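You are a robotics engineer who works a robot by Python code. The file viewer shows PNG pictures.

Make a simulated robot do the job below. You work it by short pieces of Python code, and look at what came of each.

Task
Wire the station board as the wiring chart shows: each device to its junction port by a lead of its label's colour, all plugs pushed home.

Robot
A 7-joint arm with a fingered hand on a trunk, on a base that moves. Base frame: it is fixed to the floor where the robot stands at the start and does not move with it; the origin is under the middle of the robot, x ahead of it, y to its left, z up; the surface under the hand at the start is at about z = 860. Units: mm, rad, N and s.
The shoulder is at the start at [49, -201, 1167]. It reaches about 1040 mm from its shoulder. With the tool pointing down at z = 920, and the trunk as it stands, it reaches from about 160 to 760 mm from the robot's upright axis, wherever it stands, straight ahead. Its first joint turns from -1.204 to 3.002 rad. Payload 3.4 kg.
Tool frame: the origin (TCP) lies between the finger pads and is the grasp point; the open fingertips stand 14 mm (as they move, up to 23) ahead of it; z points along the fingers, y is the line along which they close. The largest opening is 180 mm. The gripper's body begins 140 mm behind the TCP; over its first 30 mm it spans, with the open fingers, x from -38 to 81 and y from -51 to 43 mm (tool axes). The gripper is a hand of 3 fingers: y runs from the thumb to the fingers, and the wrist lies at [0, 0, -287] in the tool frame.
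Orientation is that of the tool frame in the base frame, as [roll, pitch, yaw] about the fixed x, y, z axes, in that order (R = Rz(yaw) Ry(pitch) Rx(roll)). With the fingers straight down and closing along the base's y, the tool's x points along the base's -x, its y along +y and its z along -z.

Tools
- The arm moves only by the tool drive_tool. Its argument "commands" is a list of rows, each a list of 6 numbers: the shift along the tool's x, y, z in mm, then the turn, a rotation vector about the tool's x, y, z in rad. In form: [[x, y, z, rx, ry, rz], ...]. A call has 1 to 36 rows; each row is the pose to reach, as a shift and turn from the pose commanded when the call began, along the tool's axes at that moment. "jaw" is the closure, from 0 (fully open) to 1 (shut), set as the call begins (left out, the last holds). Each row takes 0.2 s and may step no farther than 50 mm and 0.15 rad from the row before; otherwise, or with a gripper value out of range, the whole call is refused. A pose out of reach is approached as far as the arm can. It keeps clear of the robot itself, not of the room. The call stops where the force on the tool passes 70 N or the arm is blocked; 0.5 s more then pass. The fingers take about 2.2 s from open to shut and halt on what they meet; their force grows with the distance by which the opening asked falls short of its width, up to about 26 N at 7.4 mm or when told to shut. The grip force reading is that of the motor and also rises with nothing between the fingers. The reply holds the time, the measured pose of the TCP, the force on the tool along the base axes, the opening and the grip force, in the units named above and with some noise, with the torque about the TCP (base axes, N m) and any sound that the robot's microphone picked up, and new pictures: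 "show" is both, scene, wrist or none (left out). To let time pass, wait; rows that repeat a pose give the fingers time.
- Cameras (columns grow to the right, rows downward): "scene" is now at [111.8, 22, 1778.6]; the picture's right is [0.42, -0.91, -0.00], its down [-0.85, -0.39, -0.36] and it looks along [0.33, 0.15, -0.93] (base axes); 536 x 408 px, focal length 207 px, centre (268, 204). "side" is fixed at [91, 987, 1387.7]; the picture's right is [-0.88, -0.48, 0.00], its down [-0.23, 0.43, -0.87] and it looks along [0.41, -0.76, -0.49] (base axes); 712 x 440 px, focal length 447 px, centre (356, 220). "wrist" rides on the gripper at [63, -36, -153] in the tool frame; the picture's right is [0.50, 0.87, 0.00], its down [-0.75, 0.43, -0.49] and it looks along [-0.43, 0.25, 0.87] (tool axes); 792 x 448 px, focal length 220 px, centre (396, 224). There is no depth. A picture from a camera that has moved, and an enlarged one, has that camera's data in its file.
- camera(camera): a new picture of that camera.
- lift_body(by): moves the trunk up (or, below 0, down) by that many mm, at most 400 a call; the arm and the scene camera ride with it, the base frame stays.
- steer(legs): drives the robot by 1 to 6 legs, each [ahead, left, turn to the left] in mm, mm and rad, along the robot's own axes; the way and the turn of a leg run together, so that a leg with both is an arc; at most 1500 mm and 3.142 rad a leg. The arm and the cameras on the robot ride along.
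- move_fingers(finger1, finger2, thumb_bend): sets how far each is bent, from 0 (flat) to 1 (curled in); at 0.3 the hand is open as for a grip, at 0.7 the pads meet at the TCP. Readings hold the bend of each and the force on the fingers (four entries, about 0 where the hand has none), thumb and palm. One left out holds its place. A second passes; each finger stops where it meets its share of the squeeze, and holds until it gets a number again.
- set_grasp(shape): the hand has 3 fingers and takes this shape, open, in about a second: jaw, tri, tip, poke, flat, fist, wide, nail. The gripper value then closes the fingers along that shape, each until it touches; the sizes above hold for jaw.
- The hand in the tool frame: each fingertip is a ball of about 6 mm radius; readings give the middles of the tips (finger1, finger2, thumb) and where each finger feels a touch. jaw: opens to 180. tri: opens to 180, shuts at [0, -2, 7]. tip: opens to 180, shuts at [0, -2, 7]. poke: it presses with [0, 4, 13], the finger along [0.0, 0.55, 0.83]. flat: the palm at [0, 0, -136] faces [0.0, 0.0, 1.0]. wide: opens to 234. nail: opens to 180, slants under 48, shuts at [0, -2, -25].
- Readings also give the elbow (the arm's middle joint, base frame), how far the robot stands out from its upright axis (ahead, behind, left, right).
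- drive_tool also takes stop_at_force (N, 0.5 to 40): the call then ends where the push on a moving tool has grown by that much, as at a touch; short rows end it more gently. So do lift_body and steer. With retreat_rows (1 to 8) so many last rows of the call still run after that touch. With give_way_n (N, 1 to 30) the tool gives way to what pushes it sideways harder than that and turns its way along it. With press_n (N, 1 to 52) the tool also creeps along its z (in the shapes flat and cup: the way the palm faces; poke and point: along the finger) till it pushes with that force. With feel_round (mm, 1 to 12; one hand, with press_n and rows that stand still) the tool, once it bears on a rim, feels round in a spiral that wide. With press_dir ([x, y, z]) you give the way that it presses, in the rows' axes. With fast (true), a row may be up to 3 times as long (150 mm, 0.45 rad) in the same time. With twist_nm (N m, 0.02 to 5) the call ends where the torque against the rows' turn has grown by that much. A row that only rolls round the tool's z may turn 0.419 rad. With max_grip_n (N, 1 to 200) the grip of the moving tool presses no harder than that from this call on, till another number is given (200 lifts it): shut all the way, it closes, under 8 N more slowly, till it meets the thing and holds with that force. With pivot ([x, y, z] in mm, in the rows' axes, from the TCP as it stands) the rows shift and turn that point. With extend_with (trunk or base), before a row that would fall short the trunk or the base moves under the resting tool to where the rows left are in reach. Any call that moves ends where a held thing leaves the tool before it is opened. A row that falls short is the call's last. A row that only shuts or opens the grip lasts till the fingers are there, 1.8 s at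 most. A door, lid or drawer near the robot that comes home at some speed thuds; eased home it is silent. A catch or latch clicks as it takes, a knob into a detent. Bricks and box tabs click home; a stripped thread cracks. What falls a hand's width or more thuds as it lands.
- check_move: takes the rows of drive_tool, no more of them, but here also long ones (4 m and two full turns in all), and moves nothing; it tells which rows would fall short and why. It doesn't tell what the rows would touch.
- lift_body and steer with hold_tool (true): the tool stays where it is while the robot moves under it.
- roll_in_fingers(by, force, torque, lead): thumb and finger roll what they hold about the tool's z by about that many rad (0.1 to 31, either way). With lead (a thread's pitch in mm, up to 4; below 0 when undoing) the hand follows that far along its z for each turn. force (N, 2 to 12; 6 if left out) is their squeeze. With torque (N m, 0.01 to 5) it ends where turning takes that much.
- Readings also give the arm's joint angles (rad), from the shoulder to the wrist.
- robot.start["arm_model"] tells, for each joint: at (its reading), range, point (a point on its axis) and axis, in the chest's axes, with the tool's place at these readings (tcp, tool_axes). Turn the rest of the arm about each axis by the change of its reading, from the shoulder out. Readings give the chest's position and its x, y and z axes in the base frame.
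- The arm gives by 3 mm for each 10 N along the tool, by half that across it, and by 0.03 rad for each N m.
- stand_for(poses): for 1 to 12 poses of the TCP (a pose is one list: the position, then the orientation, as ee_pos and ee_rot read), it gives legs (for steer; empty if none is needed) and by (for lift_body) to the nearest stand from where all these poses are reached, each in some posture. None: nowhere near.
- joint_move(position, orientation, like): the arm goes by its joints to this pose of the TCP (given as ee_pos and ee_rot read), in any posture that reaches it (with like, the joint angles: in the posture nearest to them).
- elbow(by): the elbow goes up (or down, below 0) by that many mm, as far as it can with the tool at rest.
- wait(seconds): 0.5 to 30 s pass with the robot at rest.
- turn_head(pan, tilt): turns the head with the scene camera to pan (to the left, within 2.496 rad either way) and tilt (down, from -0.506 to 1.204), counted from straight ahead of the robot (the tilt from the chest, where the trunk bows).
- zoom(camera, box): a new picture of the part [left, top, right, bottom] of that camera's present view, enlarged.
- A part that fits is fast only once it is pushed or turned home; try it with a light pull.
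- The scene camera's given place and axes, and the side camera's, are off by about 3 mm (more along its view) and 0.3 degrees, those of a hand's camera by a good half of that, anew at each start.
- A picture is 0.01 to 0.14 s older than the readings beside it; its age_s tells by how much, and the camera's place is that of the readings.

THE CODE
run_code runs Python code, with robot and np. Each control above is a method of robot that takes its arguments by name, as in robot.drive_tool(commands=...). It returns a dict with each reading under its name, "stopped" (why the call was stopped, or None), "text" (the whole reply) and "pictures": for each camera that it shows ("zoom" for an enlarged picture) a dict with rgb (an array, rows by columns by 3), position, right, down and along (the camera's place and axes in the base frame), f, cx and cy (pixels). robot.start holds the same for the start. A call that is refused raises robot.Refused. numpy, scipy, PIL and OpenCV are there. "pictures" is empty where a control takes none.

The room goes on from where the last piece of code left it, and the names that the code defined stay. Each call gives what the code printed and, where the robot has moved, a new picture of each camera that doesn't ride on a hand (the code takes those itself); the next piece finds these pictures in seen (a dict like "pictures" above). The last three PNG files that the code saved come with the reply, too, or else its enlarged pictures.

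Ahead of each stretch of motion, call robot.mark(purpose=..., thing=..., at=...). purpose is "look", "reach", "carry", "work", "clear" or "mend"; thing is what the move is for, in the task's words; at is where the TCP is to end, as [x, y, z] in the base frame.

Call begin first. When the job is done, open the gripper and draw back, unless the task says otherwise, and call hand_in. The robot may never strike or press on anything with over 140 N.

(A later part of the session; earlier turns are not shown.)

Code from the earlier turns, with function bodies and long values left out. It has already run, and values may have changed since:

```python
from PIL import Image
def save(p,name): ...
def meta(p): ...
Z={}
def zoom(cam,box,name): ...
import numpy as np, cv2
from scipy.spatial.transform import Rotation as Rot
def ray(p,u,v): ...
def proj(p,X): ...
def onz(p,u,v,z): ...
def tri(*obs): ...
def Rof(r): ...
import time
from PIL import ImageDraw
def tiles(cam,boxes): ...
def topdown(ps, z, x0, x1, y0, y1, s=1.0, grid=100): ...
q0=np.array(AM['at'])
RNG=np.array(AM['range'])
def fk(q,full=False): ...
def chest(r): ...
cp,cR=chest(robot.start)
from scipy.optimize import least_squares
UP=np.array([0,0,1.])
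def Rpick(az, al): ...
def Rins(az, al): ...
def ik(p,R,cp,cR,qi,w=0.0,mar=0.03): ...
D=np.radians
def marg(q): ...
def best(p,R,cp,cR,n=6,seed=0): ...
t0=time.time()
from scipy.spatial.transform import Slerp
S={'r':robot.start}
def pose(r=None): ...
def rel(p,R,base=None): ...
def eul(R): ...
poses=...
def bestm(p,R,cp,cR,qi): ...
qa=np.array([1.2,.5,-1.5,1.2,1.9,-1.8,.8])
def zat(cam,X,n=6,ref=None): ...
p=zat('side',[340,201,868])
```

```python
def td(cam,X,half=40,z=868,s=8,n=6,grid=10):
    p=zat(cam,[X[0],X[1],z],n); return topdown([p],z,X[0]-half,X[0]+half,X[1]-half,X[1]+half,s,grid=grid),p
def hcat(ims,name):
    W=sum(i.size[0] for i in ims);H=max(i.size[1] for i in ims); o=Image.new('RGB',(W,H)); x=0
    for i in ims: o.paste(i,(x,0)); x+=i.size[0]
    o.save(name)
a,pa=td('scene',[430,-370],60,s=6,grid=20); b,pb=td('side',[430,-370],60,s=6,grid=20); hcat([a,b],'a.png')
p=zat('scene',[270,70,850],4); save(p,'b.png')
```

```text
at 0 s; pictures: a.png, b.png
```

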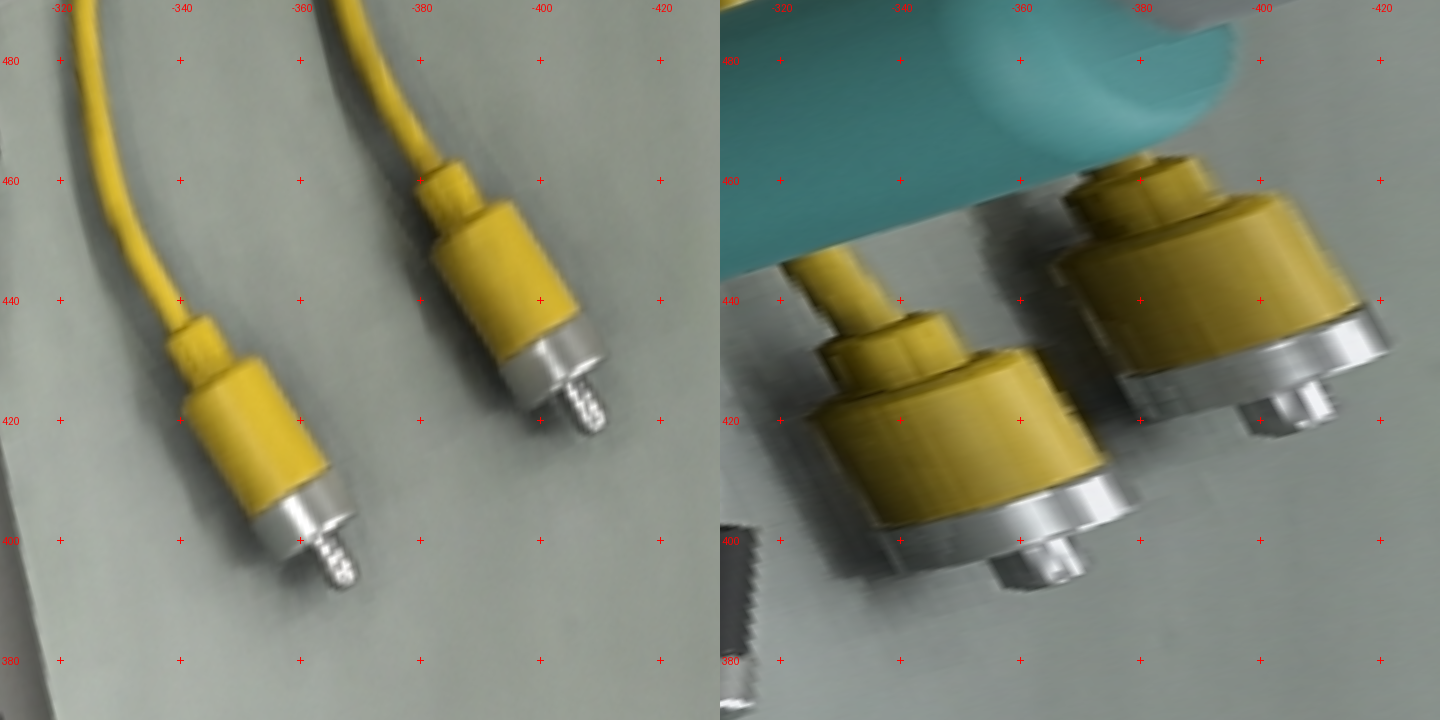

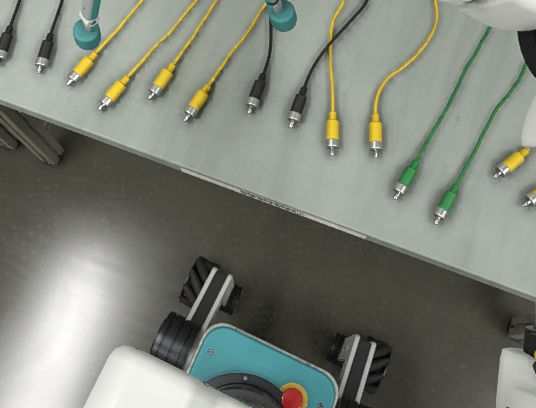

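```python
LOG=[]
def upd(r,show=True):
    S['r']=r; LOG.append({k:v for k,v in r.items() if k not in('pictures',)})
    if show: brief(r)
    return r
def brief(r):
    print('t',r['time'],'stop:',r['stopped'],'| p',r['ee_pos'],'F',r['force'],'M',r['moment'],'open',r['opening'],'grip',r['grip_force'],'\n   ff',r['finger forces'],'tips',r['fingertips'],'q',r['joint angles'])
    known=('time','ee_pos','ee_rot','force:','moment','opening','grip_force','shape','bend','finger forces','fingertips','joint angles','elbow','trunk travel','robot x','stands out','chest','head pan')
    ex=[l for l in r['text'].split('\n') if not l.startswith(known)]
    if ex: print('   >>',ex)
def plan(wps,v=42.,w=0.125,start=None,ease=True,round_=0.35):
    P=[start or pose()]+list(wps)
    # dense polyline in pose space, corners rounded by smoothing
    ps=[];Rs=[]
    for (a,Ra),(b,Rb) in zip(P[:-1],P[1:]):
        ang=np.linalg.norm(Rot.from_matrix(Ra.T@Rb).as_rotvec()); L=max(np.linalg.norm(np.array(b)-a)/v,ang/w,1e-3)
        n=max(2,int(L*20)); t=np.arange(n)/n
        ps+=list(np.array(a)+t[:,None]*(np.array(b)-a)); Rs+=list(Slerp([0,1],Rot.from_matrix([Ra,Rb]))(t).as_quat())
    ps.append(np.array(P[-1][0],float)); Rs.append(Rot.from_matrix(P[-1][1]).as_quat())
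    ps=np.array(ps);Q=np.array(Rs)
    for i in range(1,len(Q)):
        if Q[i]@Q[i-1]<0: Q[i]*=-1
    N=len(ps)
    if len(P)>2 and round_>0:
        X=np.c_[ps,Q];Y=X.copy(); K=int(round_*40)
        for i in range(N):
            k=min(K,i,N-1-i); Y[i]=X[i-k:i+k+1].mean(0)
        ps=Y[:,:3];Q=Y[:,3:]/np.linalg.norm(Y[:,3:],axis=1)[:,None]
    RR=Rot.from_quat(Q)
    ds=np.maximum(np.linalg.norm(np.diff(ps,axis=0),axis=1)/v,(RR[:-1].inv()*RR[1:]).magnitude()/w); s=np.r_[0,np.cumsum(ds+1e-9)]; L=s[-1]
    if ease and L>1.2:
        n=int(np.ceil(L+1.4)); wt=np.ones(n); wt[0]=.5; wt[-1]=.3; wt[-2]=min(wt[-2],.75)
        while L/wt.sum()>1.0: wt=np.insert(wt,1,1.)
    else: wt=np.ones(max(1,int(np.ceil(L))))
    si=np.cumsum(wt)/wt.sum()*L; si[-1]=L
    sl=Slerp(s,RR)(np.minimum(si,L))
    return [(np.array([np.interp(x,s,ps[:,k]) for k in range(3)]),sl[i].as_matrix()) for i,x in enumerate(si)]
def go(wps,v=42.,w=0.125,check=True,hold=0,show_=True,round_=0.35,**kw):
    pl=plan(wps,v,w,round_=round_); rows=[[float(x) for x in rel(p,R)] for p,R in pl]; rows+= [rows[-1]]*hold
    assert len(rows)<=36,len(rows)
    if check:
        t=robot.check_move(commands=rows)['text']
        if not t.startswith('every row'): print(t); raise RuntimeError('reach')
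    return upd(robot.drive_tool(commands=rows,**kw),show_)
def jawc(op): return 1-op/180
def pickpose(tip,back,al,s=24,zp=867.,off=np.array([0,8.,12.])):
    tip=np.array(tip[:2],float);back=np.array(back[:2],float); d=(tip-back)/np.linalg.norm(tip-back)
    mid=(tip+back)/2; P=np.r_[mid-d*(s-16),zp]; R=Rpick(np.arctan2(d[1],d[0]),al)
    return P-R@off,R
AL=D(40)
p,R=pickpose((418,-409.5),(461.5,-383),AL); print(p)
robot.mark(purpose='reach',thing='yellow lead, plug for S6',at=[float(x) for x in p])
r=upd(robot.lift_body(by=160,hold_tool=True)); print(r['chest position'],r['chest axes'])
r=go([(p+[0,0,40],R)],jaw=jawc(32))
print(r['bend'],r['elbow'])
W=robot.camera(camera='wrist')['pictures']['wrist']; save(W,'a.png')
```

```text
[ 450.04 -389.98  880.84]
t 3.1 stop: None | p [385.8, 218.6, 1099.0] F [0.4, -0.5, -0.2] M [0.01, 0.01, 0.0] open 180.0 grip 0.1 
   ff [0.0, 0.1, 0.1, 0.0, 0.1, 0.1] tips [[82.8, 47.8, 7.3], [-82.8, 48.2, 7.2], [-0.3, -95.9, 6.7]] q [1.487, -0.08, -1.353, 1.838, 1.541, -1.81, 0.333]
[5.5, -1.0, 1331.5] [[1.0, 0.0, -0.0091], [0.0, 1.0, 0.0009], [0.0091, -0.0009, 1.0]]
t 7.0 stop: None | p [449.6, -391.3, 922.6] F [0.5, 0.4, 0.9] M [-0.01, 0.01, 0.0] open 29.9 grip 0.2 
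   ff [0.0, 0.0, 0.0, 0.0, 0.0, 0.1] tips [[19.3, 10.5, 8.4], [-18.9, 10.7, 8.3], [0.1, -21.7, 8.0]] q [1.555, 0.62, -2.126, 1.393, 1.819, -1.869, 0.185]
   >> ["joints allow a turn about the tool's z of: [2.967, -3.142]"]
[0.63, 0.63, 0.63] [353.8, -399.9, 1305.2]
at 7 s; pictures: scene, side, a.png
```

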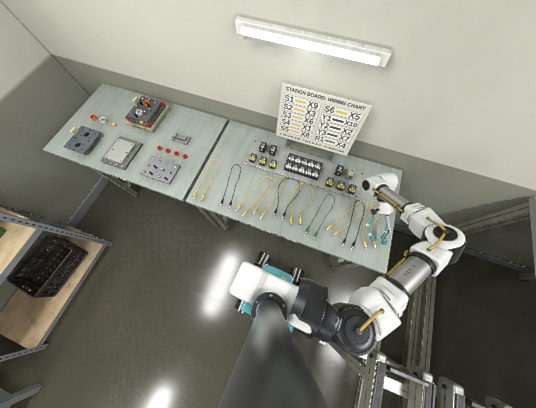

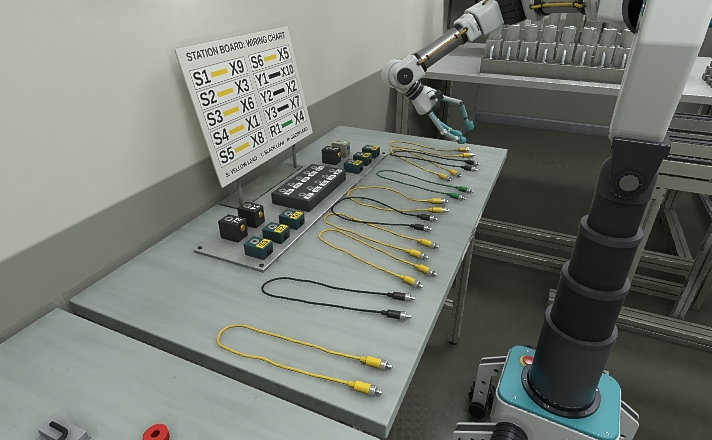

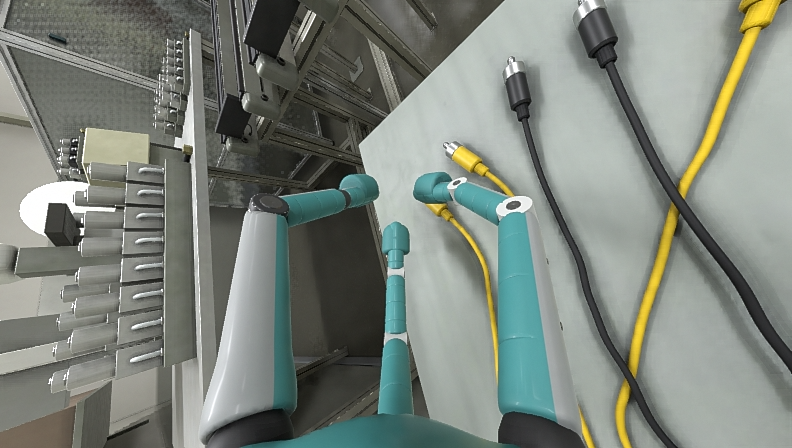

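```python
p1=zat('side',[480,-380,940],5); save(p1,'a.png'); Z['h1']=p1
p2=zat('wrist',[440,-380,880],4); save(p2,'b.png'); Z['h2']=p2
a,pa=td('scene',[430,-370],60,s=6,grid=20,z=867); b=topdown([p2],867,370,490,-430,-310,6,grid=20); hcat([a,b],'c.png')
```

```text
at 7 s; pictures: a.png, b.png, c.png
```

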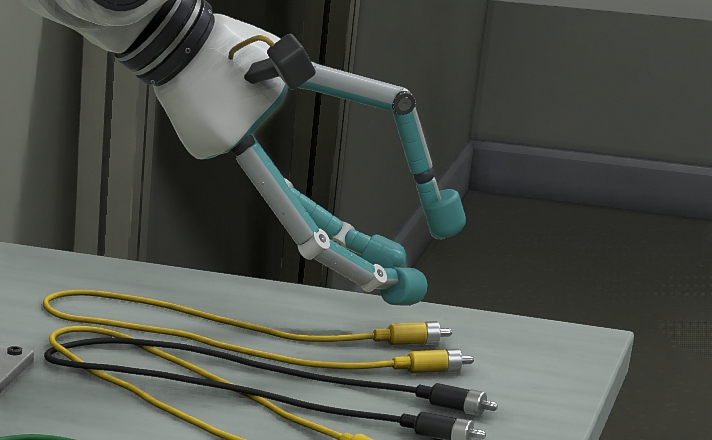

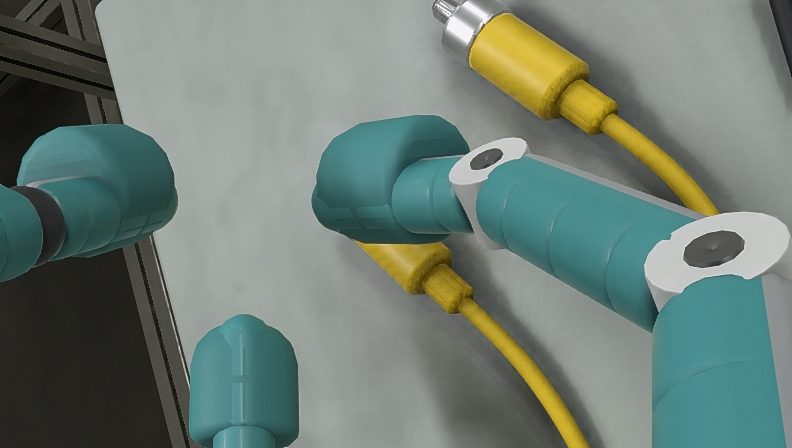

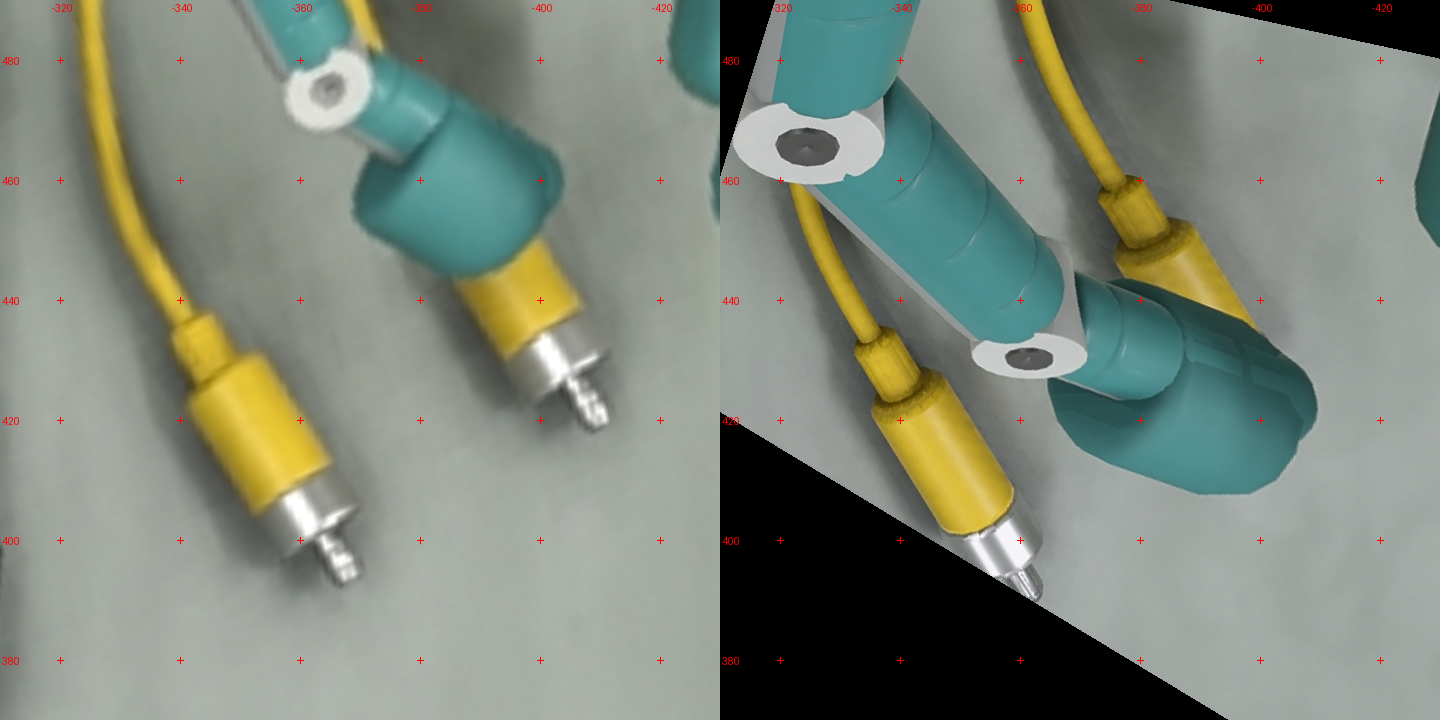

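```python
def tipsW(r=None):
    r=r or S['r']; p,R=pose(r); return p+np.array(r['fingertips'])@R.T
def sphere_outline(p,C,rad,n=48):
    v=C-p['position']; d=np.linalg.norm(v); v/=d; a=np.cross(v,[0.3,0.2,1]); a/=np.linalg.norm(a); b=np.cross(v,a)
    t=np.linspace(0,2*np.pi,n); rr=rad*np.sqrt(1-(rad/d)**2)
    return proj(p,C-v*rad*rad/d+rr*(np.cos(t)[:,None]*a+np.sin(t)[:,None]*b))
def overlay(p,curves,k=1,col='red',pts=None):
    im=Image.fromarray(p['rgb']); 
    if k!=1: im=im.resize((im.size[0]*k,im.size[1]*k),Image.BICUBIC)
    d=ImageDraw.Draw(im)
    for c in curves: d.line([tuple(x) for x in np.array(c)*k],fill=col)
    for x in (pts if pts is not None else []):
        u,v=np.array(x)*k; d.line([u-4,v,u+4,v],fill='magenta'); d.line([u,v-4,u,v+4],fill='magenta')
    return im
pp,RR=pose(); T=tipsW()
p2=zat('wrist',T.mean(0),6); Z['h3']=p2
overlay(p2,[sphere_outline(p2,t,6) for t in T],2).save('a.png')
p1=zat('side',T.mean(0),6); overlay(p1,[sphere_outline(p1,t,6) for t in T],2).save('b.png')
p3=zat('scene',T.mean(0),6); overlay(p3,[sphere_outline(p3,t,6) for t in T],2).save('c.png')
print(RR.T@(p2['position']-pp),RR.T@p2['right'],RR.T@p2['along'])
```

```text
[  64.17  -37.12 -151.92] [ 0.5   0.86 -0.  ] [-0.42  0.25  0.87]
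at 7 s; pictures: a.png, b.png, c.png
```

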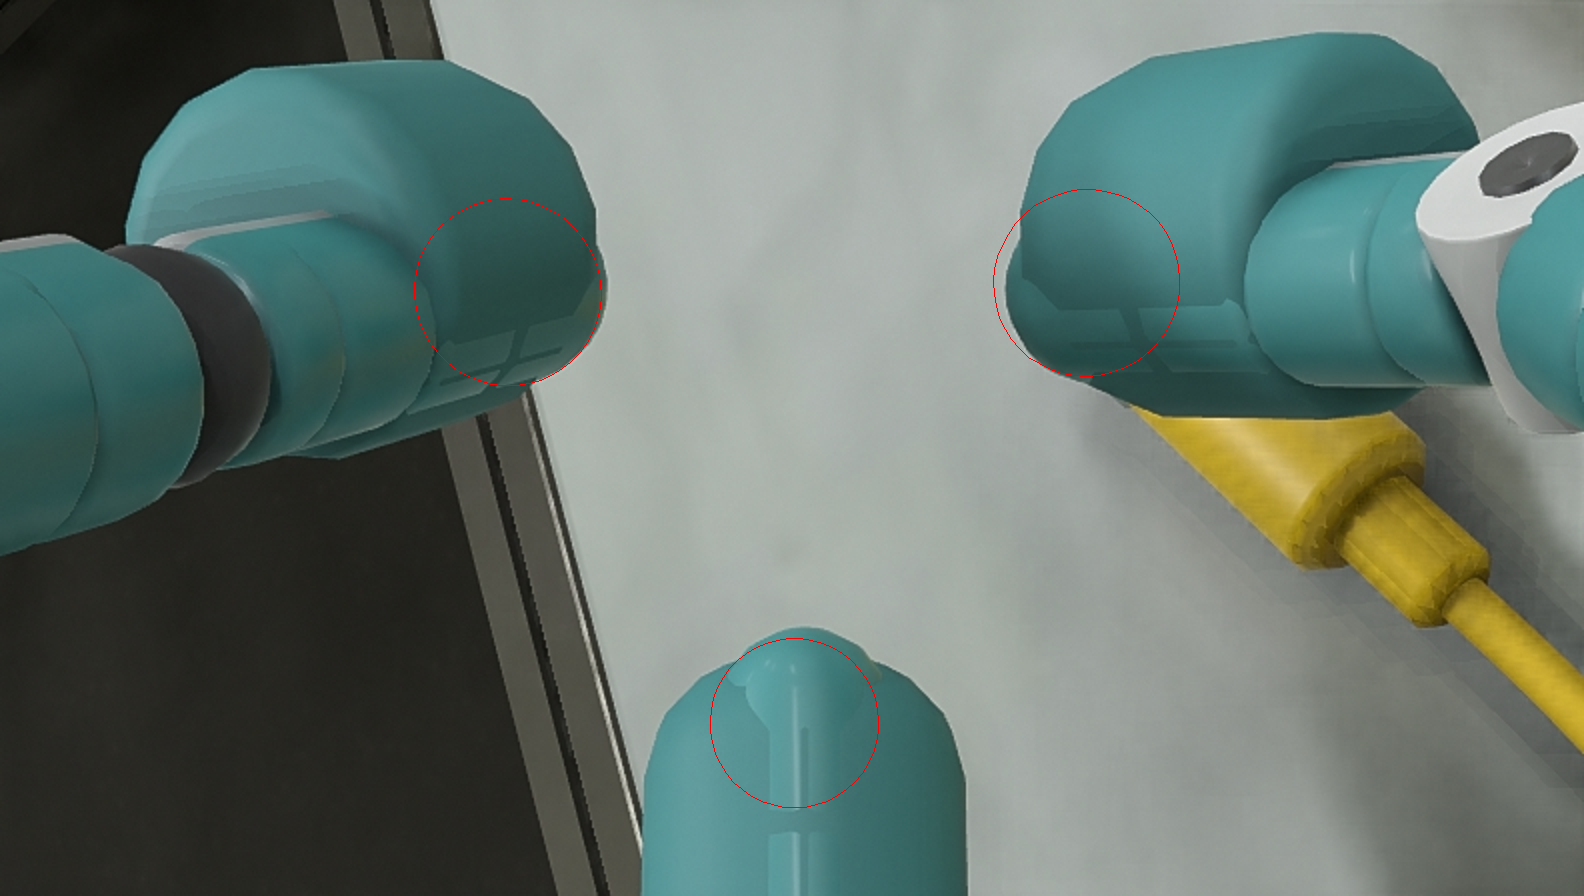

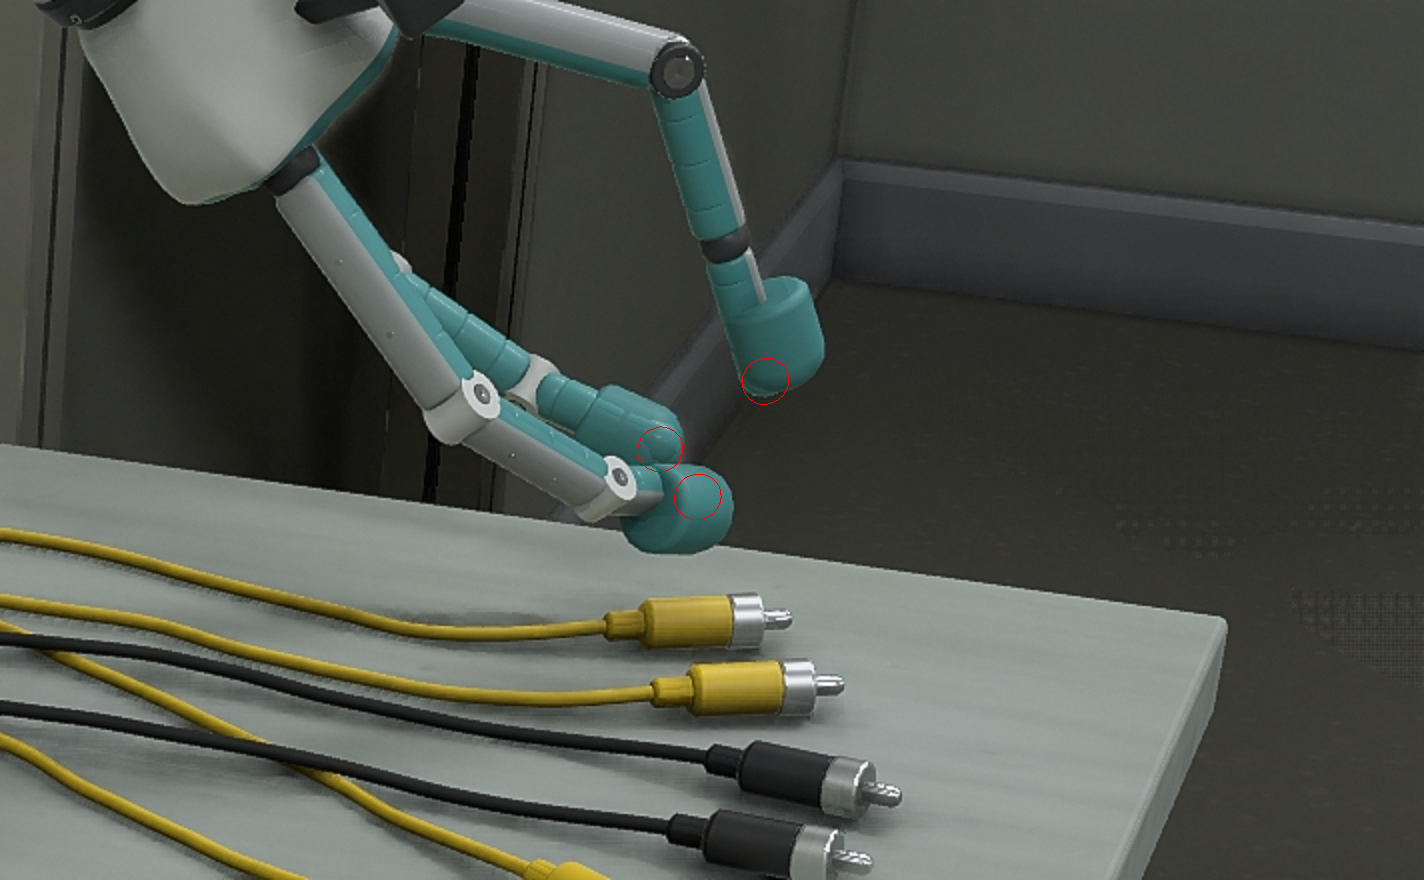

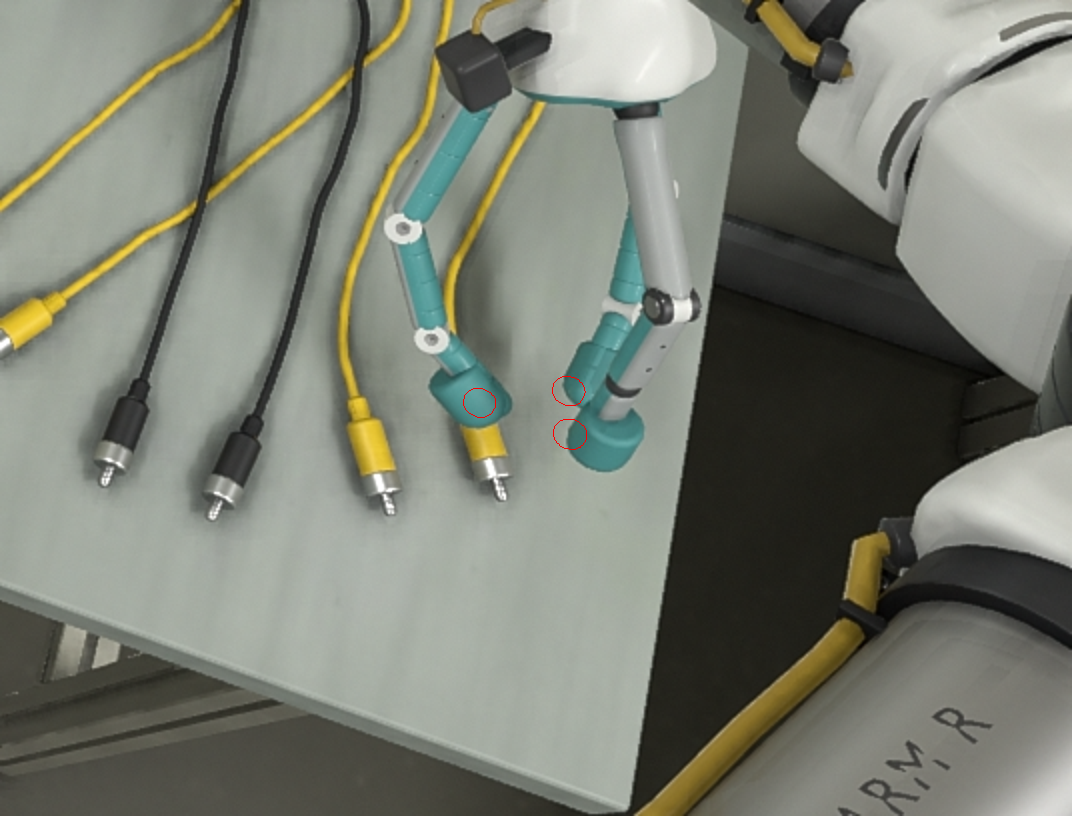

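```python
for i in range(6):
    r=robot.camera(camera='wrist'); w=r['pictures']['wrist']
    print(list(r.keys()) if i==0 else '',r.get('time'),r.get('ee_pos'),r.get('ee_rot'),w['position'],np.round(w['along'],4).tolist())
print(r['text'])
print(S['r']['ee_pos'],S['r']['ee_rot'],p,eul(R))
```

```text
['stopped', 'text', 'taken', 'pictures'] None None None [ 494.9 -287.5 1048.1] [-0.2106, -0.6313, -0.7464]
 None None None [ 494.9 -287.5 1048.1] [-0.2106, -0.6313, -0.7464]
 None None None [ 494.9 -287.5 1048.1] [-0.2106, -0.6313, -0.7464]
 None None None [ 494.9 -287.5 1048.1] [-0.2106, -0.6313, -0.7464]
 None None None [ 494.9 -287.5 1048.1] [-0.2106, -0.6313, -0.7464]
 None None None [ 494.9 -287.5 1048.1] [-0.2106, -0.6313, -0.7464]
taken
[449.6, -391.3, 922.6] [-2.266, 0.005, 2.121] [ 450.04 -389.98  880.84] [-2.27  0.    2.12]
at 7 s; pictures: none, as the robot has not moved
```

```python
def camR(w): return np.stack([w['right'],w['down'],w['along']],1)
def mount(w,r):
    pp,RR=pose(r); return RR.T@(w['position']-pp),RR.T@camR(w)
r=upd(robot.wait(seconds=0.5)); print(r['ee_rot'])
w=robot.camera(camera='wrist')['pictures']['wrist']; print(w['position'])
np.set_printoptions(precision=4)
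print(mount(w,r)); print(mount(Z['w1'],robot.start))
np.set_printoptions(precision=2)
```

```text
t 7.5 stop: None | p [449.3, -391.0, 922.7] F [0.4, -1.2, 0.6] M [-0.01, -0.01, -0.03] open 29.9 grip 0.0 
   ff [0.0, 0.0, 0.0, 0.0, 0.1, 0.0] tips [[19.3, 10.5, 8.4], [-18.9, 10.7, 8.3], [0.1, -21.7, 8.0]] q [1.555, 0.621, -2.124, 1.395, 1.82, -1.869, 0.183]
   >> ['mean force: [-0.25, -0.26, -0.41]']
[-2.269, -0.002, 2.12]
[ 496.1 -287.7 1048.9]
(array([  63.931 ,  -36.2462, -152.9268]), array([[ 0.4987, -0.754 , -0.4274],
       [ 0.8667,  0.4348,  0.2444],
       [ 0.0016, -0.4923,  0.8704]]))
(array([  64.888 ,  -35.5467, -154.4916]), array([[ 0.501 , -0.7523, -0.4278],
       [ 0.8655,  0.4357,  0.2472],
       [ 0.0005, -0.4941,  0.8693]]))
at 8 s; pictures: scene, side
```

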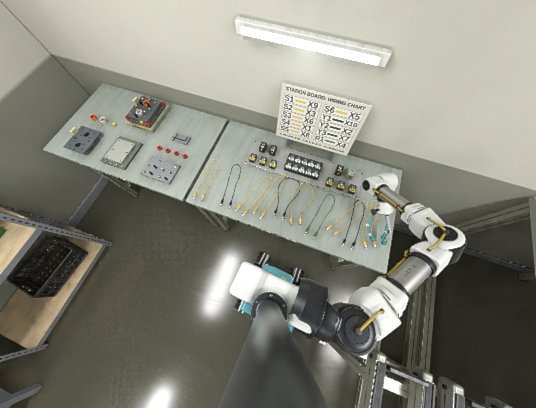

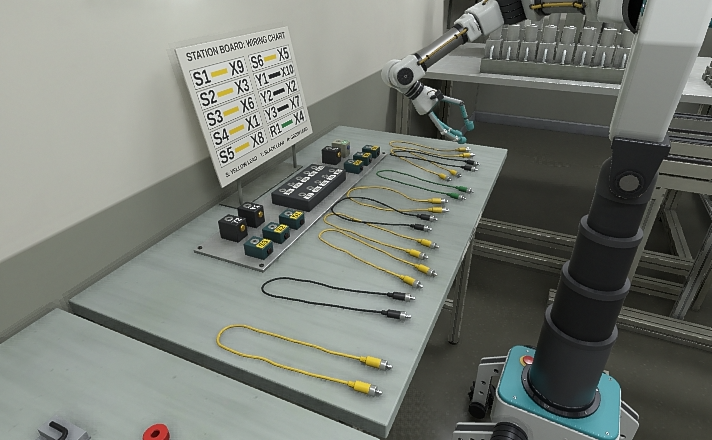

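```python
h=Z['h2']; 
p2=zat('wrist',[440,-380,880],4,ref=W)
print(meta(h)); print(meta(p2))
g=lambda p:cv2.cvtColor(p['rgb'],cv2.COLOR_RGB2GRAY).astype(np.float32)
print(cv2.phaseCorrelate(g(h)[:120,420:680],g(p2)[:120,420:680]), cv2.phaseCorrelate(g(h)[100:260,:200],g(p2)[100:260,:200]))
X=onz(h,520,60,867); print(proj(p2,X)-[520,60])
```

```text
{'position': array([ 494.9, -287.5, 1048.1]), 'right': array([ 0.21,  0.72, -0.67]), 'down': array([ 0.95, -0.3 , -0.02]), 'along': array([-0.21, -0.63, -0.75]), 'f': 880.1, 'cx': 244.0, 'cy': 324.0, 'age_s': 0.095}
{'position': array([ 496.1, -287.7, 1048.9]), 'right': array([ 0.21,  0.72, -0.66]), 'down': array([ 0.95, -0.3 , -0.02]), 'along': array([-0.21, -0.63, -0.75]), 'f': 880.1, 'cx': 244.0, 'cy': 324.0, 'age_s': 0.104}
((-0.15413237179109274, 2.4883902945098484), 0.7356080610958147) ((-0.18420842840845353, 0.04275409157105514), 0.9535803645849228)
[-1.   -2.02]
at 8 s; pictures: 081_zoom.png
```

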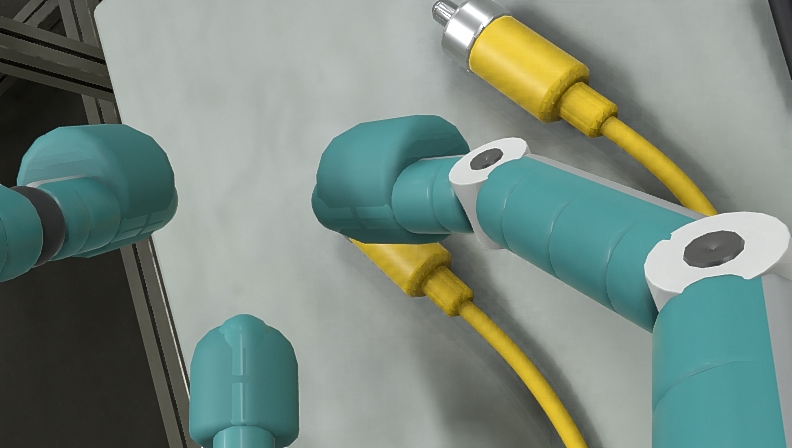

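```python
MR=Rot.from_matrix([mount(w,S['r'])[1],mount(Z['w1'],robot.start)[1],mount(Z['h3'],LOG[1])[1]]).mean().as_matrix()
ed={2:[(607,287),(596,245),(600,322),(570,365),(545,380)],0:[(1006,285),(1018,240),(1012,320),(1040,362),(1075,379)],1:[(805,627),(742,655),(870,657),(770,635),(840,635)]}
def f(x):
    c=dict(Z['h3']); c.update(position=x[:3],right=MR[:,0],down=MR[:,1],along=MR[:,2]); res=[]
    for k,v in ed.items():
        C=np.array(LOG[1]['fingertips'][k])
        for u,vv in v:
            o,d=ray(c,u/2,vv/2); res.append((np.linalg.norm(np.cross(C-o,d))-x[3])/0.15)
    return np.r_[res,(x[:3]-[64,-36.2,-153])/1.5,(x[3]-6)/0.3]
s=least_squares(f,[64,-36,-153,6]); print(s.x,s.fun); MP=s.x[:3]
def wcam(p,r=None,tool=False):
    """wrist picture with the calibrated mount, in tool frame or base frame"""
    c=dict(p)
    if tool: P,Rm=MP,MR
    else: pp,RR=pose(r); P,Rm=pp+RR@MP,RR@MR
    c.update(position=P,right=Rm[:,0],down=Rm[:,1],along=Rm[:,2]); return c
SECT=[(-7.5,0,2.5),(0,9,7.5),(9,31,7.0),(31,41.5,4.0)]
def occluded(X,o,F,a):
    t=np.linspace(0.6,30,40); d=o-X; d/=np.linalg.norm(d,axis=1)[:,None]
    Y=X[:,None]+t[None,:,None]*d[:,None]-F; s=Y@a; rr=np.linalg.norm(Y-s[...,None]*a,axis=-1); oc=np.zeros(len(X),bool)
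    for s0,s1,r0 in SECT: oc|=((s>s0+.15)&(s<s1-.15)&(rr<r0-.15)).any(1)
    return oc
def model_pts(o,F,a):
    """edge points as (s, radius, angle, tangent kind) seen from o"""
    L=[]
    for s0,s1,r0,n in [(-7,-1,2.5,6),(0.8,8.2,7.5,6),(10,30,7.0,14),(33,40.5,4.0,6)]:
        for s in np.linspace(s0,s1,n):
            for sg in(-1,1): L.append((s,r0,sg*np.pi/2,0))
    back=(o-F-15*a)@a>0
    for th in np.linspace(-1.4,1.4,16): L.append((9,7.0 if back else 7.5,th,1)); L.append((0.2,7.4,th+(0 if back else np.pi),1))
    for th in np.linspace(-1.4,1.4,10): L.append((31.3,6.6,th+(np.pi if back else 0),1))
    for th in np.linspace(-1.2,1.2,6): L.append((41.7,3.7,th+(np.pi if back else 0),1))
    for th in np.linspace(-1.2,1.2,7): L.append((-7.5,2.5,th,2))
    L=np.array(L); X,_=eval_pts(L,o,F[None],a[None]); oc=occluded(X[0],o,F,a)
    return L[~oc]
def eval_pts(L,o,F,a):
    v=o-(F+15*a); e1=v-(v*a).sum(1)[:,None]*a; dist=np.linalg.norm(e1,axis=1); e1/=dist[:,None]; e2=np.cross(a,e1)
    s,r,th,k=L.T; TH=np.where(k==0,np.sign(th)*(np.pi/2-r/dist[:,None]),th)
    c,sn=np.cos(TH)[...,None],np.sin(TH)[...,None]; A=a[:,None];E1=e1[:,None];E2=e2[:,None]
    X=F[:,None]+s[None,:,None]*A+r[None,:,None]*(c*E1+sn*E2); Tn=np.where((k==0)[None,:,None],A+0*c,-sn*E1+c*E2)
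    vv=o-(F-7.5*a); vv/=np.linalg.norm(vv,axis=1)[:,None]; g=-a+(a*vv).sum(1)[:,None]*vv; g/=np.linalg.norm(g,axis=1)[:,None]; G=g[:,None]
    m=(k==2)[None,:,None]
    X=np.where(m,F[:,None]-7.5*A+2.5*(c*G+sn*E2),X); Tn=np.where(m,-sn*G+c*E2,Tn)
    return X,Tn
from scipy.ndimage import map_coordinates,gaussian_filter,binary_dilation,binary_opening
def tealmask(rgb):
    h=cv2.cvtColor(np.ascontiguousarray(rgb),cv2.COLOR_RGB2HSV).astype(int)
    return binary_dilation(binary_opening((h[...,0]>80)&(h[...,0]<102)&(h[...,1]>75)&(h[...,2]>30),iterations=2),iterations=3)
def colmask(rgb,col):
    h=cv2.cvtColor(cv2.GaussianBlur(np.ascontiguousarray(rgb),(0,0),1),cv2.COLOR_RGB2HSV).astype(int)
    if col=='y': return (h[...,0]>15)&(h[...,0]<35)&(h[...,1]>120)
    if col=='g': return (h[...,0]>55)&(h[...,0]<79)&(h[...,1]>90)
    return (h[...,2]<85)&(h[...,1]<70)
def samp(im,uv):
    return map_coordinates(im,[uv[...,1]-.5,uv[...,0]-.5],order=1,mode='constant',cval=0)
def fitplug(cams,par,x0,sig,col,prior=None,iters=(1.2,.7,.4,.22,.15),N=260,seed=0):
    rg=np.random.default_rng(seed); x=np.array(x0,float); C=np.diag(np.array(sig,float)**2)
    pre=[(c,np.sqrt(c['rgb'].astype(np.float32)),(~tealmask(c['rgb'])).astype(np.float32),colmask(c['rgb'],col).astype(np.float32)) for c in cams]
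    for bl in iters:
        F,a=par(x[None]); st=[]
        for c,im,ok,cm in pre:
            k=c['f']/((F[0]-c['position'])@c['along']); sg=max(bl*k,.8)
            okb=cv2.GaussianBlur(ok,(0,0),sg)+1e-3; g=cv2.GaussianBlur(im*ok[...,None],(0,0),sg)/okb[...,None]
            gx=np.gradient(g,axis=1)*sg; gy=np.gradient(g,axis=0)*sg
            st.append((c,(gx*gx).sum(2)*ok,(gx*gy).sum(2)*ok,(gy*gy).sum(2)*ok,1-ok,cv2.GaussianBlur(cm+.6*(1-ok),(0,0),sg*.5),model_pts(c['position'],F[0],a[0])))
        for it in range(4):
            Xs=rg.multivariate_normal(x,C,N); Xs[0]=x; F,a=par(Xs); sc=np.zeros(N)
            for c,xx,xy,yy,oc,cm,L in st:
                X,Tn=eval_pts(L,c['position'],F,a); uv=proj(c,X); t=proj(c,X+.2*Tn)-uv; t/=np.linalg.norm(t,axis=-1,keepdims=True)+1e-9
                nx,ny=-t[...,1],t[...,0]; e=np.sqrt(np.maximum(samp(xx,uv)*nx*nx+2*samp(xy,uv)*nx*ny+samp(yy,uv)*ny*ny,0))
                sc+=(e/(e+.8)+.3*samp(oc,uv)).mean(1)
                Li=np.array([(s,rr,th,1) for s,rr in[(11,7),(15,7),(20,7),(25,7),(29,7),(38,4)] for th in(-1,0,1)]); Xi,_=eval_pts(Li,c['position'],F,a)
                sc+=(.3 if bl>.5 else .1)*samp(cm,proj(c,Xi)).mean(1)
            if prior is not None: sc-=prior(Xs,F,a)
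            i=np.argsort(-sc)[:N//8]; dlt=Xs[i]-x; x=Xs[i].mean(0); C=.75*np.cov(Xs[i].T)+.25*dlt.T@dlt/len(i)+.12*C
    F,a=par(x[None]); return x,F[0],a[0],float(sc.max())
def plug_pts(c,F,a):
    L=model_pts(c['position'],F,a); return proj(c,eval_pts(L,c['position'],F[None],a[None])[0][0])
def showfit(c,F,a,pad=70,extra=None,size=420):
    uv=plug_pts(c,F,a); allp=np.vstack([uv]+([np.vstack(extra)] if extra else [])); lo=allp.min(0)-pad*.5; hi=allp.max(0)+pad*.5; cen=(lo+hi)/2; hw=max(hi-lo)/2; k=size/(2*hw)
    im=Image.fromarray(c['rgb']).transform((size,size),Image.AFFINE,(1/k,0,cen[0]-hw,0,1/k,cen[1]-hw),Image.BICUBIC); d=ImageDraw.Draw(im)
    for u,v in (uv-cen+hw)*k: d.rectangle([u-.7,v-.7,u+.7,v+.7],fill='red')
    for e in extra or []: d.line([tuple(x) for x in (np.array(e)-cen+hw)*k],fill='cyan')
    return im
ZP=867.3
def par_table(X):
    a=-np.stack([np.cos(X[:,2]),np.sin(X[:,2]),0*X[:,2]],1); M=np.c_[X[:,:2],np.full(len(X),ZP)]; return M-16*a,a
c=wcam(p2)
for x0 in ([437,-392,D(211)],[411,-350,D(211)]):
    t0=time.time(); x,F,a,sc=fitplug([c],par_table,x0,[3,3,.06],'y'); print(x[:2],np.degrees(x[2]),sc,time.time()-t0)
    Z.setdefault('ims',[]).append(showfit(c,F,a))
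hcat(Z.pop('ims'),'a.png')
```

```text
[  63.84  -37.07 -151.6     6.16] [-1.98 -2.2  -2.12 -0.53  0.64 -2.32 -3.88 -0.79  2.3   3.42  2.11  0.47  1.85  1.29  2.02 -0.11 -0.58  0.93  0.54]
[ 437.22 -390.19] 211.54747841235002 0.4727932635692663 0.7078309059143066
[ 412.46 -349.21] 212.64928846804327 0.5235698303575362 0.6829960346221924
at 8 s; pictures: a.png
```

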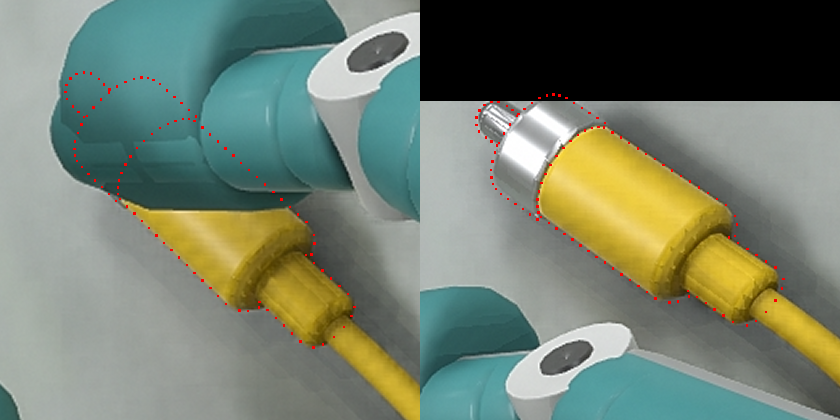

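```python
OFF=np.array([0,7.5,7.8])
def pick_from(F,a,al,s=24.):
    R=Rpick(np.arctan2(-a[1],-a[0]),al); return F+s*a-R@OFF,R
x,F,a,sc=fitplug([c],par_table,[437,-390,D(211.5)],[1,1,.02],'y')
p,R=pick_from(F,a,AL); print(p)
r=go([(p+[0,0,16],R)],jaw=jawc(28))
r=go([(p+[0,0,-5],R)],v=3,stop_at_force=4,check=False)
print(tipsW(), F+24*a)
hcat([Image.fromarray(zat('wrist',F+16*a,6)['rgb'])],'a.png'); save(zat('side',F+16*a,6),'b.png')
```

```text
[ 445.3  -385.2   878.06]
t 9.1 stop: None | p [446.2, -383.5, 895.4] F [-0.4, 0.3, 0.2] M [0.01, -0.04, -0.02] open 28.3 grip 0.1 
   ff [0.0, 0.0, 0.1, 0.0, 0.0, 0.1] tips [[16.6, 10.5, 6.9], [-18.1, 10.0, 6.4], [0.9, -21.5, 7.0]] q [1.517, 0.593, -2.147, 1.37, 1.819, -1.822, 0.188]
   >> ["joints allow a turn about the tool's z of: [2.793, -3.142]"]
t 11.4 stop: stopped in row 9: the force on the tool changed by as much as was asked; the commanded pose now lies on the row's line, as far along as the tool got | p [444.9, -384.6, 877.3] F [-2.2, -1.3, 2.8] M [0.04, 0.05, -0.01] open 27.4 grip 0.0 
   ff [1.9, 1.6, 0.0, 0.0, 0.1, 0.0] tips [[17.4, 9.8, 7.2], [-17.4, 9.0, 7.4], [0.9, -21.5, 7.0]] q [1.482, 0.578, -2.142, 1.328, 1.801, -1.808, 0.173]
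   >> ['touch: [[14.9, 11.4, 15.3], [-14.8, 12.1, 15.1], -]', "joints allow a turn about the tool's z of: [2.793, -3.142]", "stopped in row 9: the force on the tool changed by as much as was asked; the commanded pose now lies on the row's line, as far along as the tool got"]
[[ 436.52 -369.32  865.18]
 [ 454.06 -399.38  865.63]
 [ 428.05 -393.83  889.25]] [ 444.32 -385.8   867.3 ]
at 11 s; pictures: scene, side, a.png, b.png
```

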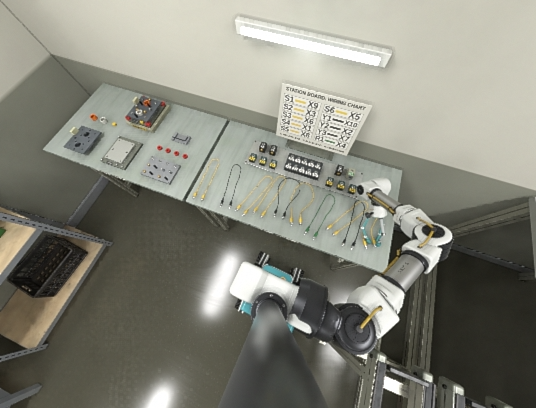

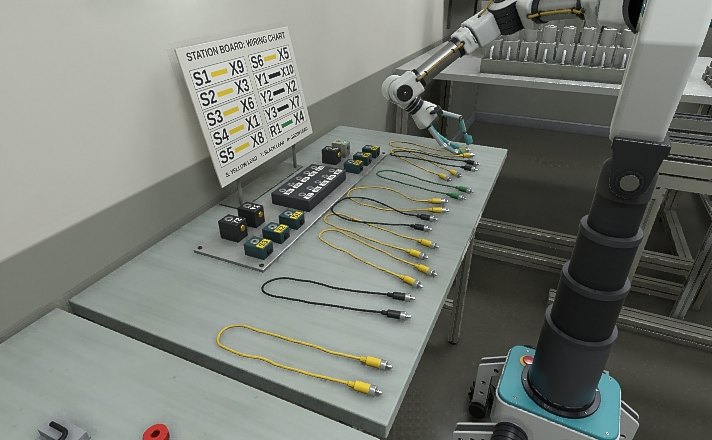

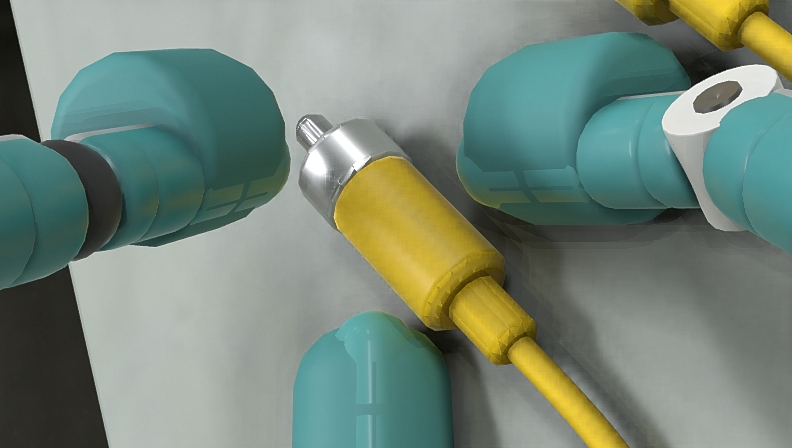

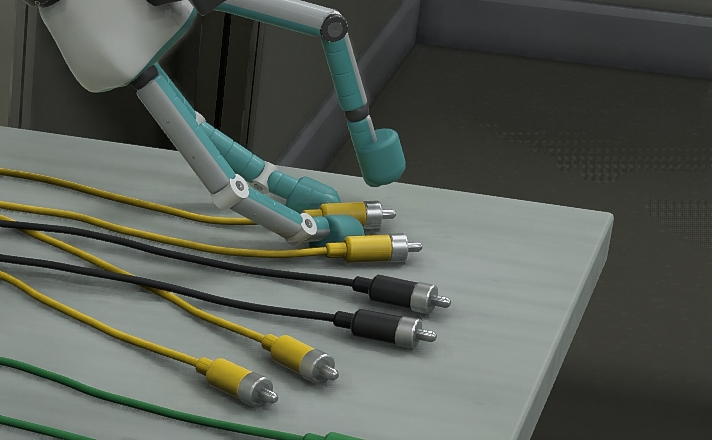

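```python
def wrel(dw,r=None):
    return [float(x) for x in np.r_[pose(r)[1].T@np.array(dw,float),0,0,0]]
r=upd(robot.drive_tool(commands=[wrel([0,0,-1.5]),wrel([0,0,-2.5]),wrel([0,0,-2.5]),wrel([0,0,-2.5])],jaw=1.0))
print(tipsW(),r['bend'])
save(zat('wrist',F+16*a,6),'a.png'); save(zat('side',F+16*a,6),'b.png')
```

```text
t 12.9 stop: None | p [444.1, -386.5, 879.6] F [-2.8, -0.6, 11.0] M [-0.04, 0.07, -0.03] open 7.7 grip 18.7 
   ff [0.0, 0.1, 0.0, 0.0, 0.1, 0.0] tips [[7.1, -4.2, 5.1], [-6.9, -3.1, 4.7], [-0.8, -0.6, 2.5]] q [1.478, 0.578, -2.142, 1.328, 1.801, -1.81, 0.173]
   >> ['mean force: [-0.61, -0.43, 5.46]', "joints allow a turn about the tool's z of: [2.793, -3.142]"]
[[ 434.77 -383.87  879.53]
 [ 442.9  -395.3   879.  ]
 [ 442.55 -388.38  878.46]] [0.71, 0.71, 0.77]
at 13 s; pictures: scene, side, a.png, b.png
```

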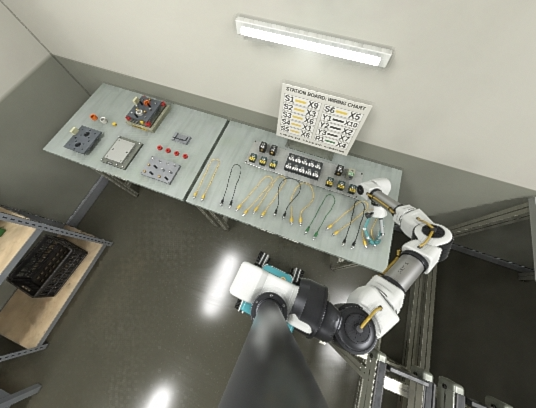

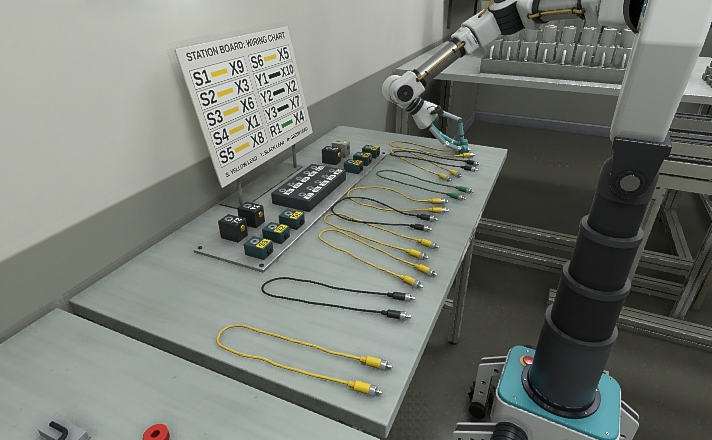

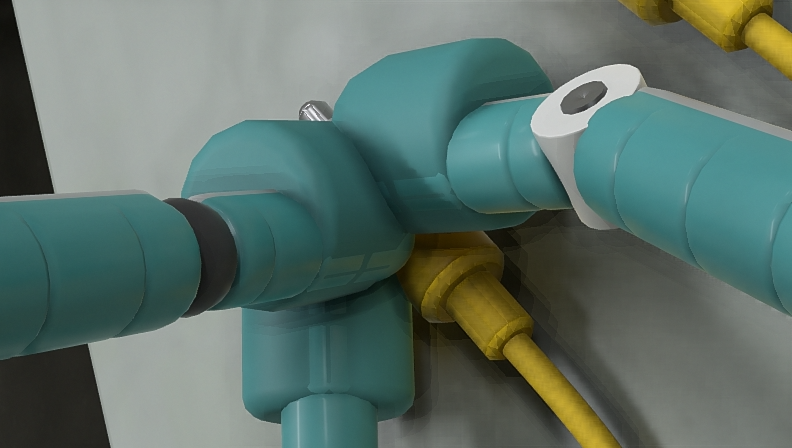

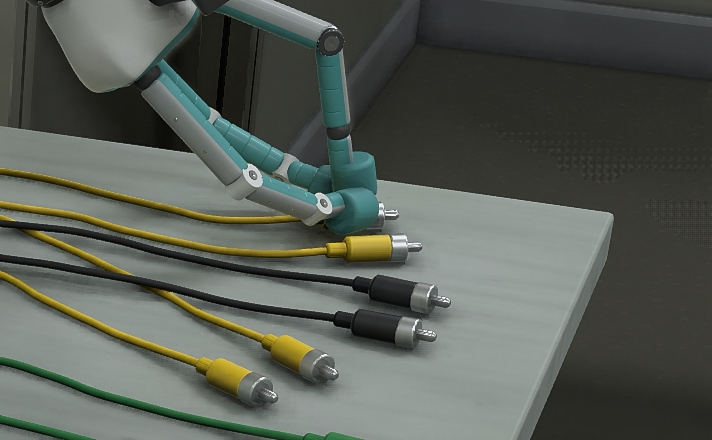

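```python
robot.mark(purpose='mend',thing='yellow lead, plug for S6',at=[445.,-385.,877.])
r=upd(robot.drive_tool(commands=[wrel([0,0,1.0])]*2,jaw=jawc(32)))
print(tipsW(),r['bend'])
c=wcam(zat('wrist',F+16*a,6)); 
ZP=866.4
x,F,a,sc=fitplug([c],par_table,x,[2,2,.05],'y'); print(x,F+24*a,sc)
pp,RR=pose(); print('pinch point in tool',RR.T@(F+24*a-pp),RR.T@a)
hcat([showfit(c,F,a,pad=200)],'a.png')
```

```text
t 13.9 stop: None | p [442.3, -384.3, 877.2] F [-1.0, 0.3, 7.5] M [-0.07, 0.04, -0.02] open 33.0 grip 0.1 
   ff [3.2, 3.5, 0.0, 0.0, 0.1, 0.0] tips [[18.4, 9.3, 6.5], [-19.2, 9.8, 6.7], [-0.2, -22.9, 7.0]] q [1.48, 0.579, -2.142, 1.333, 1.801, -1.806, 0.176]
   >> ['touch: [[16.5, 11.7, 13.6], [-17.0, 11.9, 13.0], -]', "joints allow a turn about the tool's z of: [2.793, -3.142]"]
[[ 433.52 -368.09  865.92]
 [ 453.32 -400.05  865.37]
 [ 425.3  -394.98  890.26]] [0.64, 0.64, 0.63]
[ 434.98 -393.8     3.68] [ 441.86 -389.71  866.4 ] 0.5735313743195118
pinch point in tool [-4.4   6.22  9.39] [-0.01  0.64 -0.77]
at 14 s; pictures: scene, side, a.png
```

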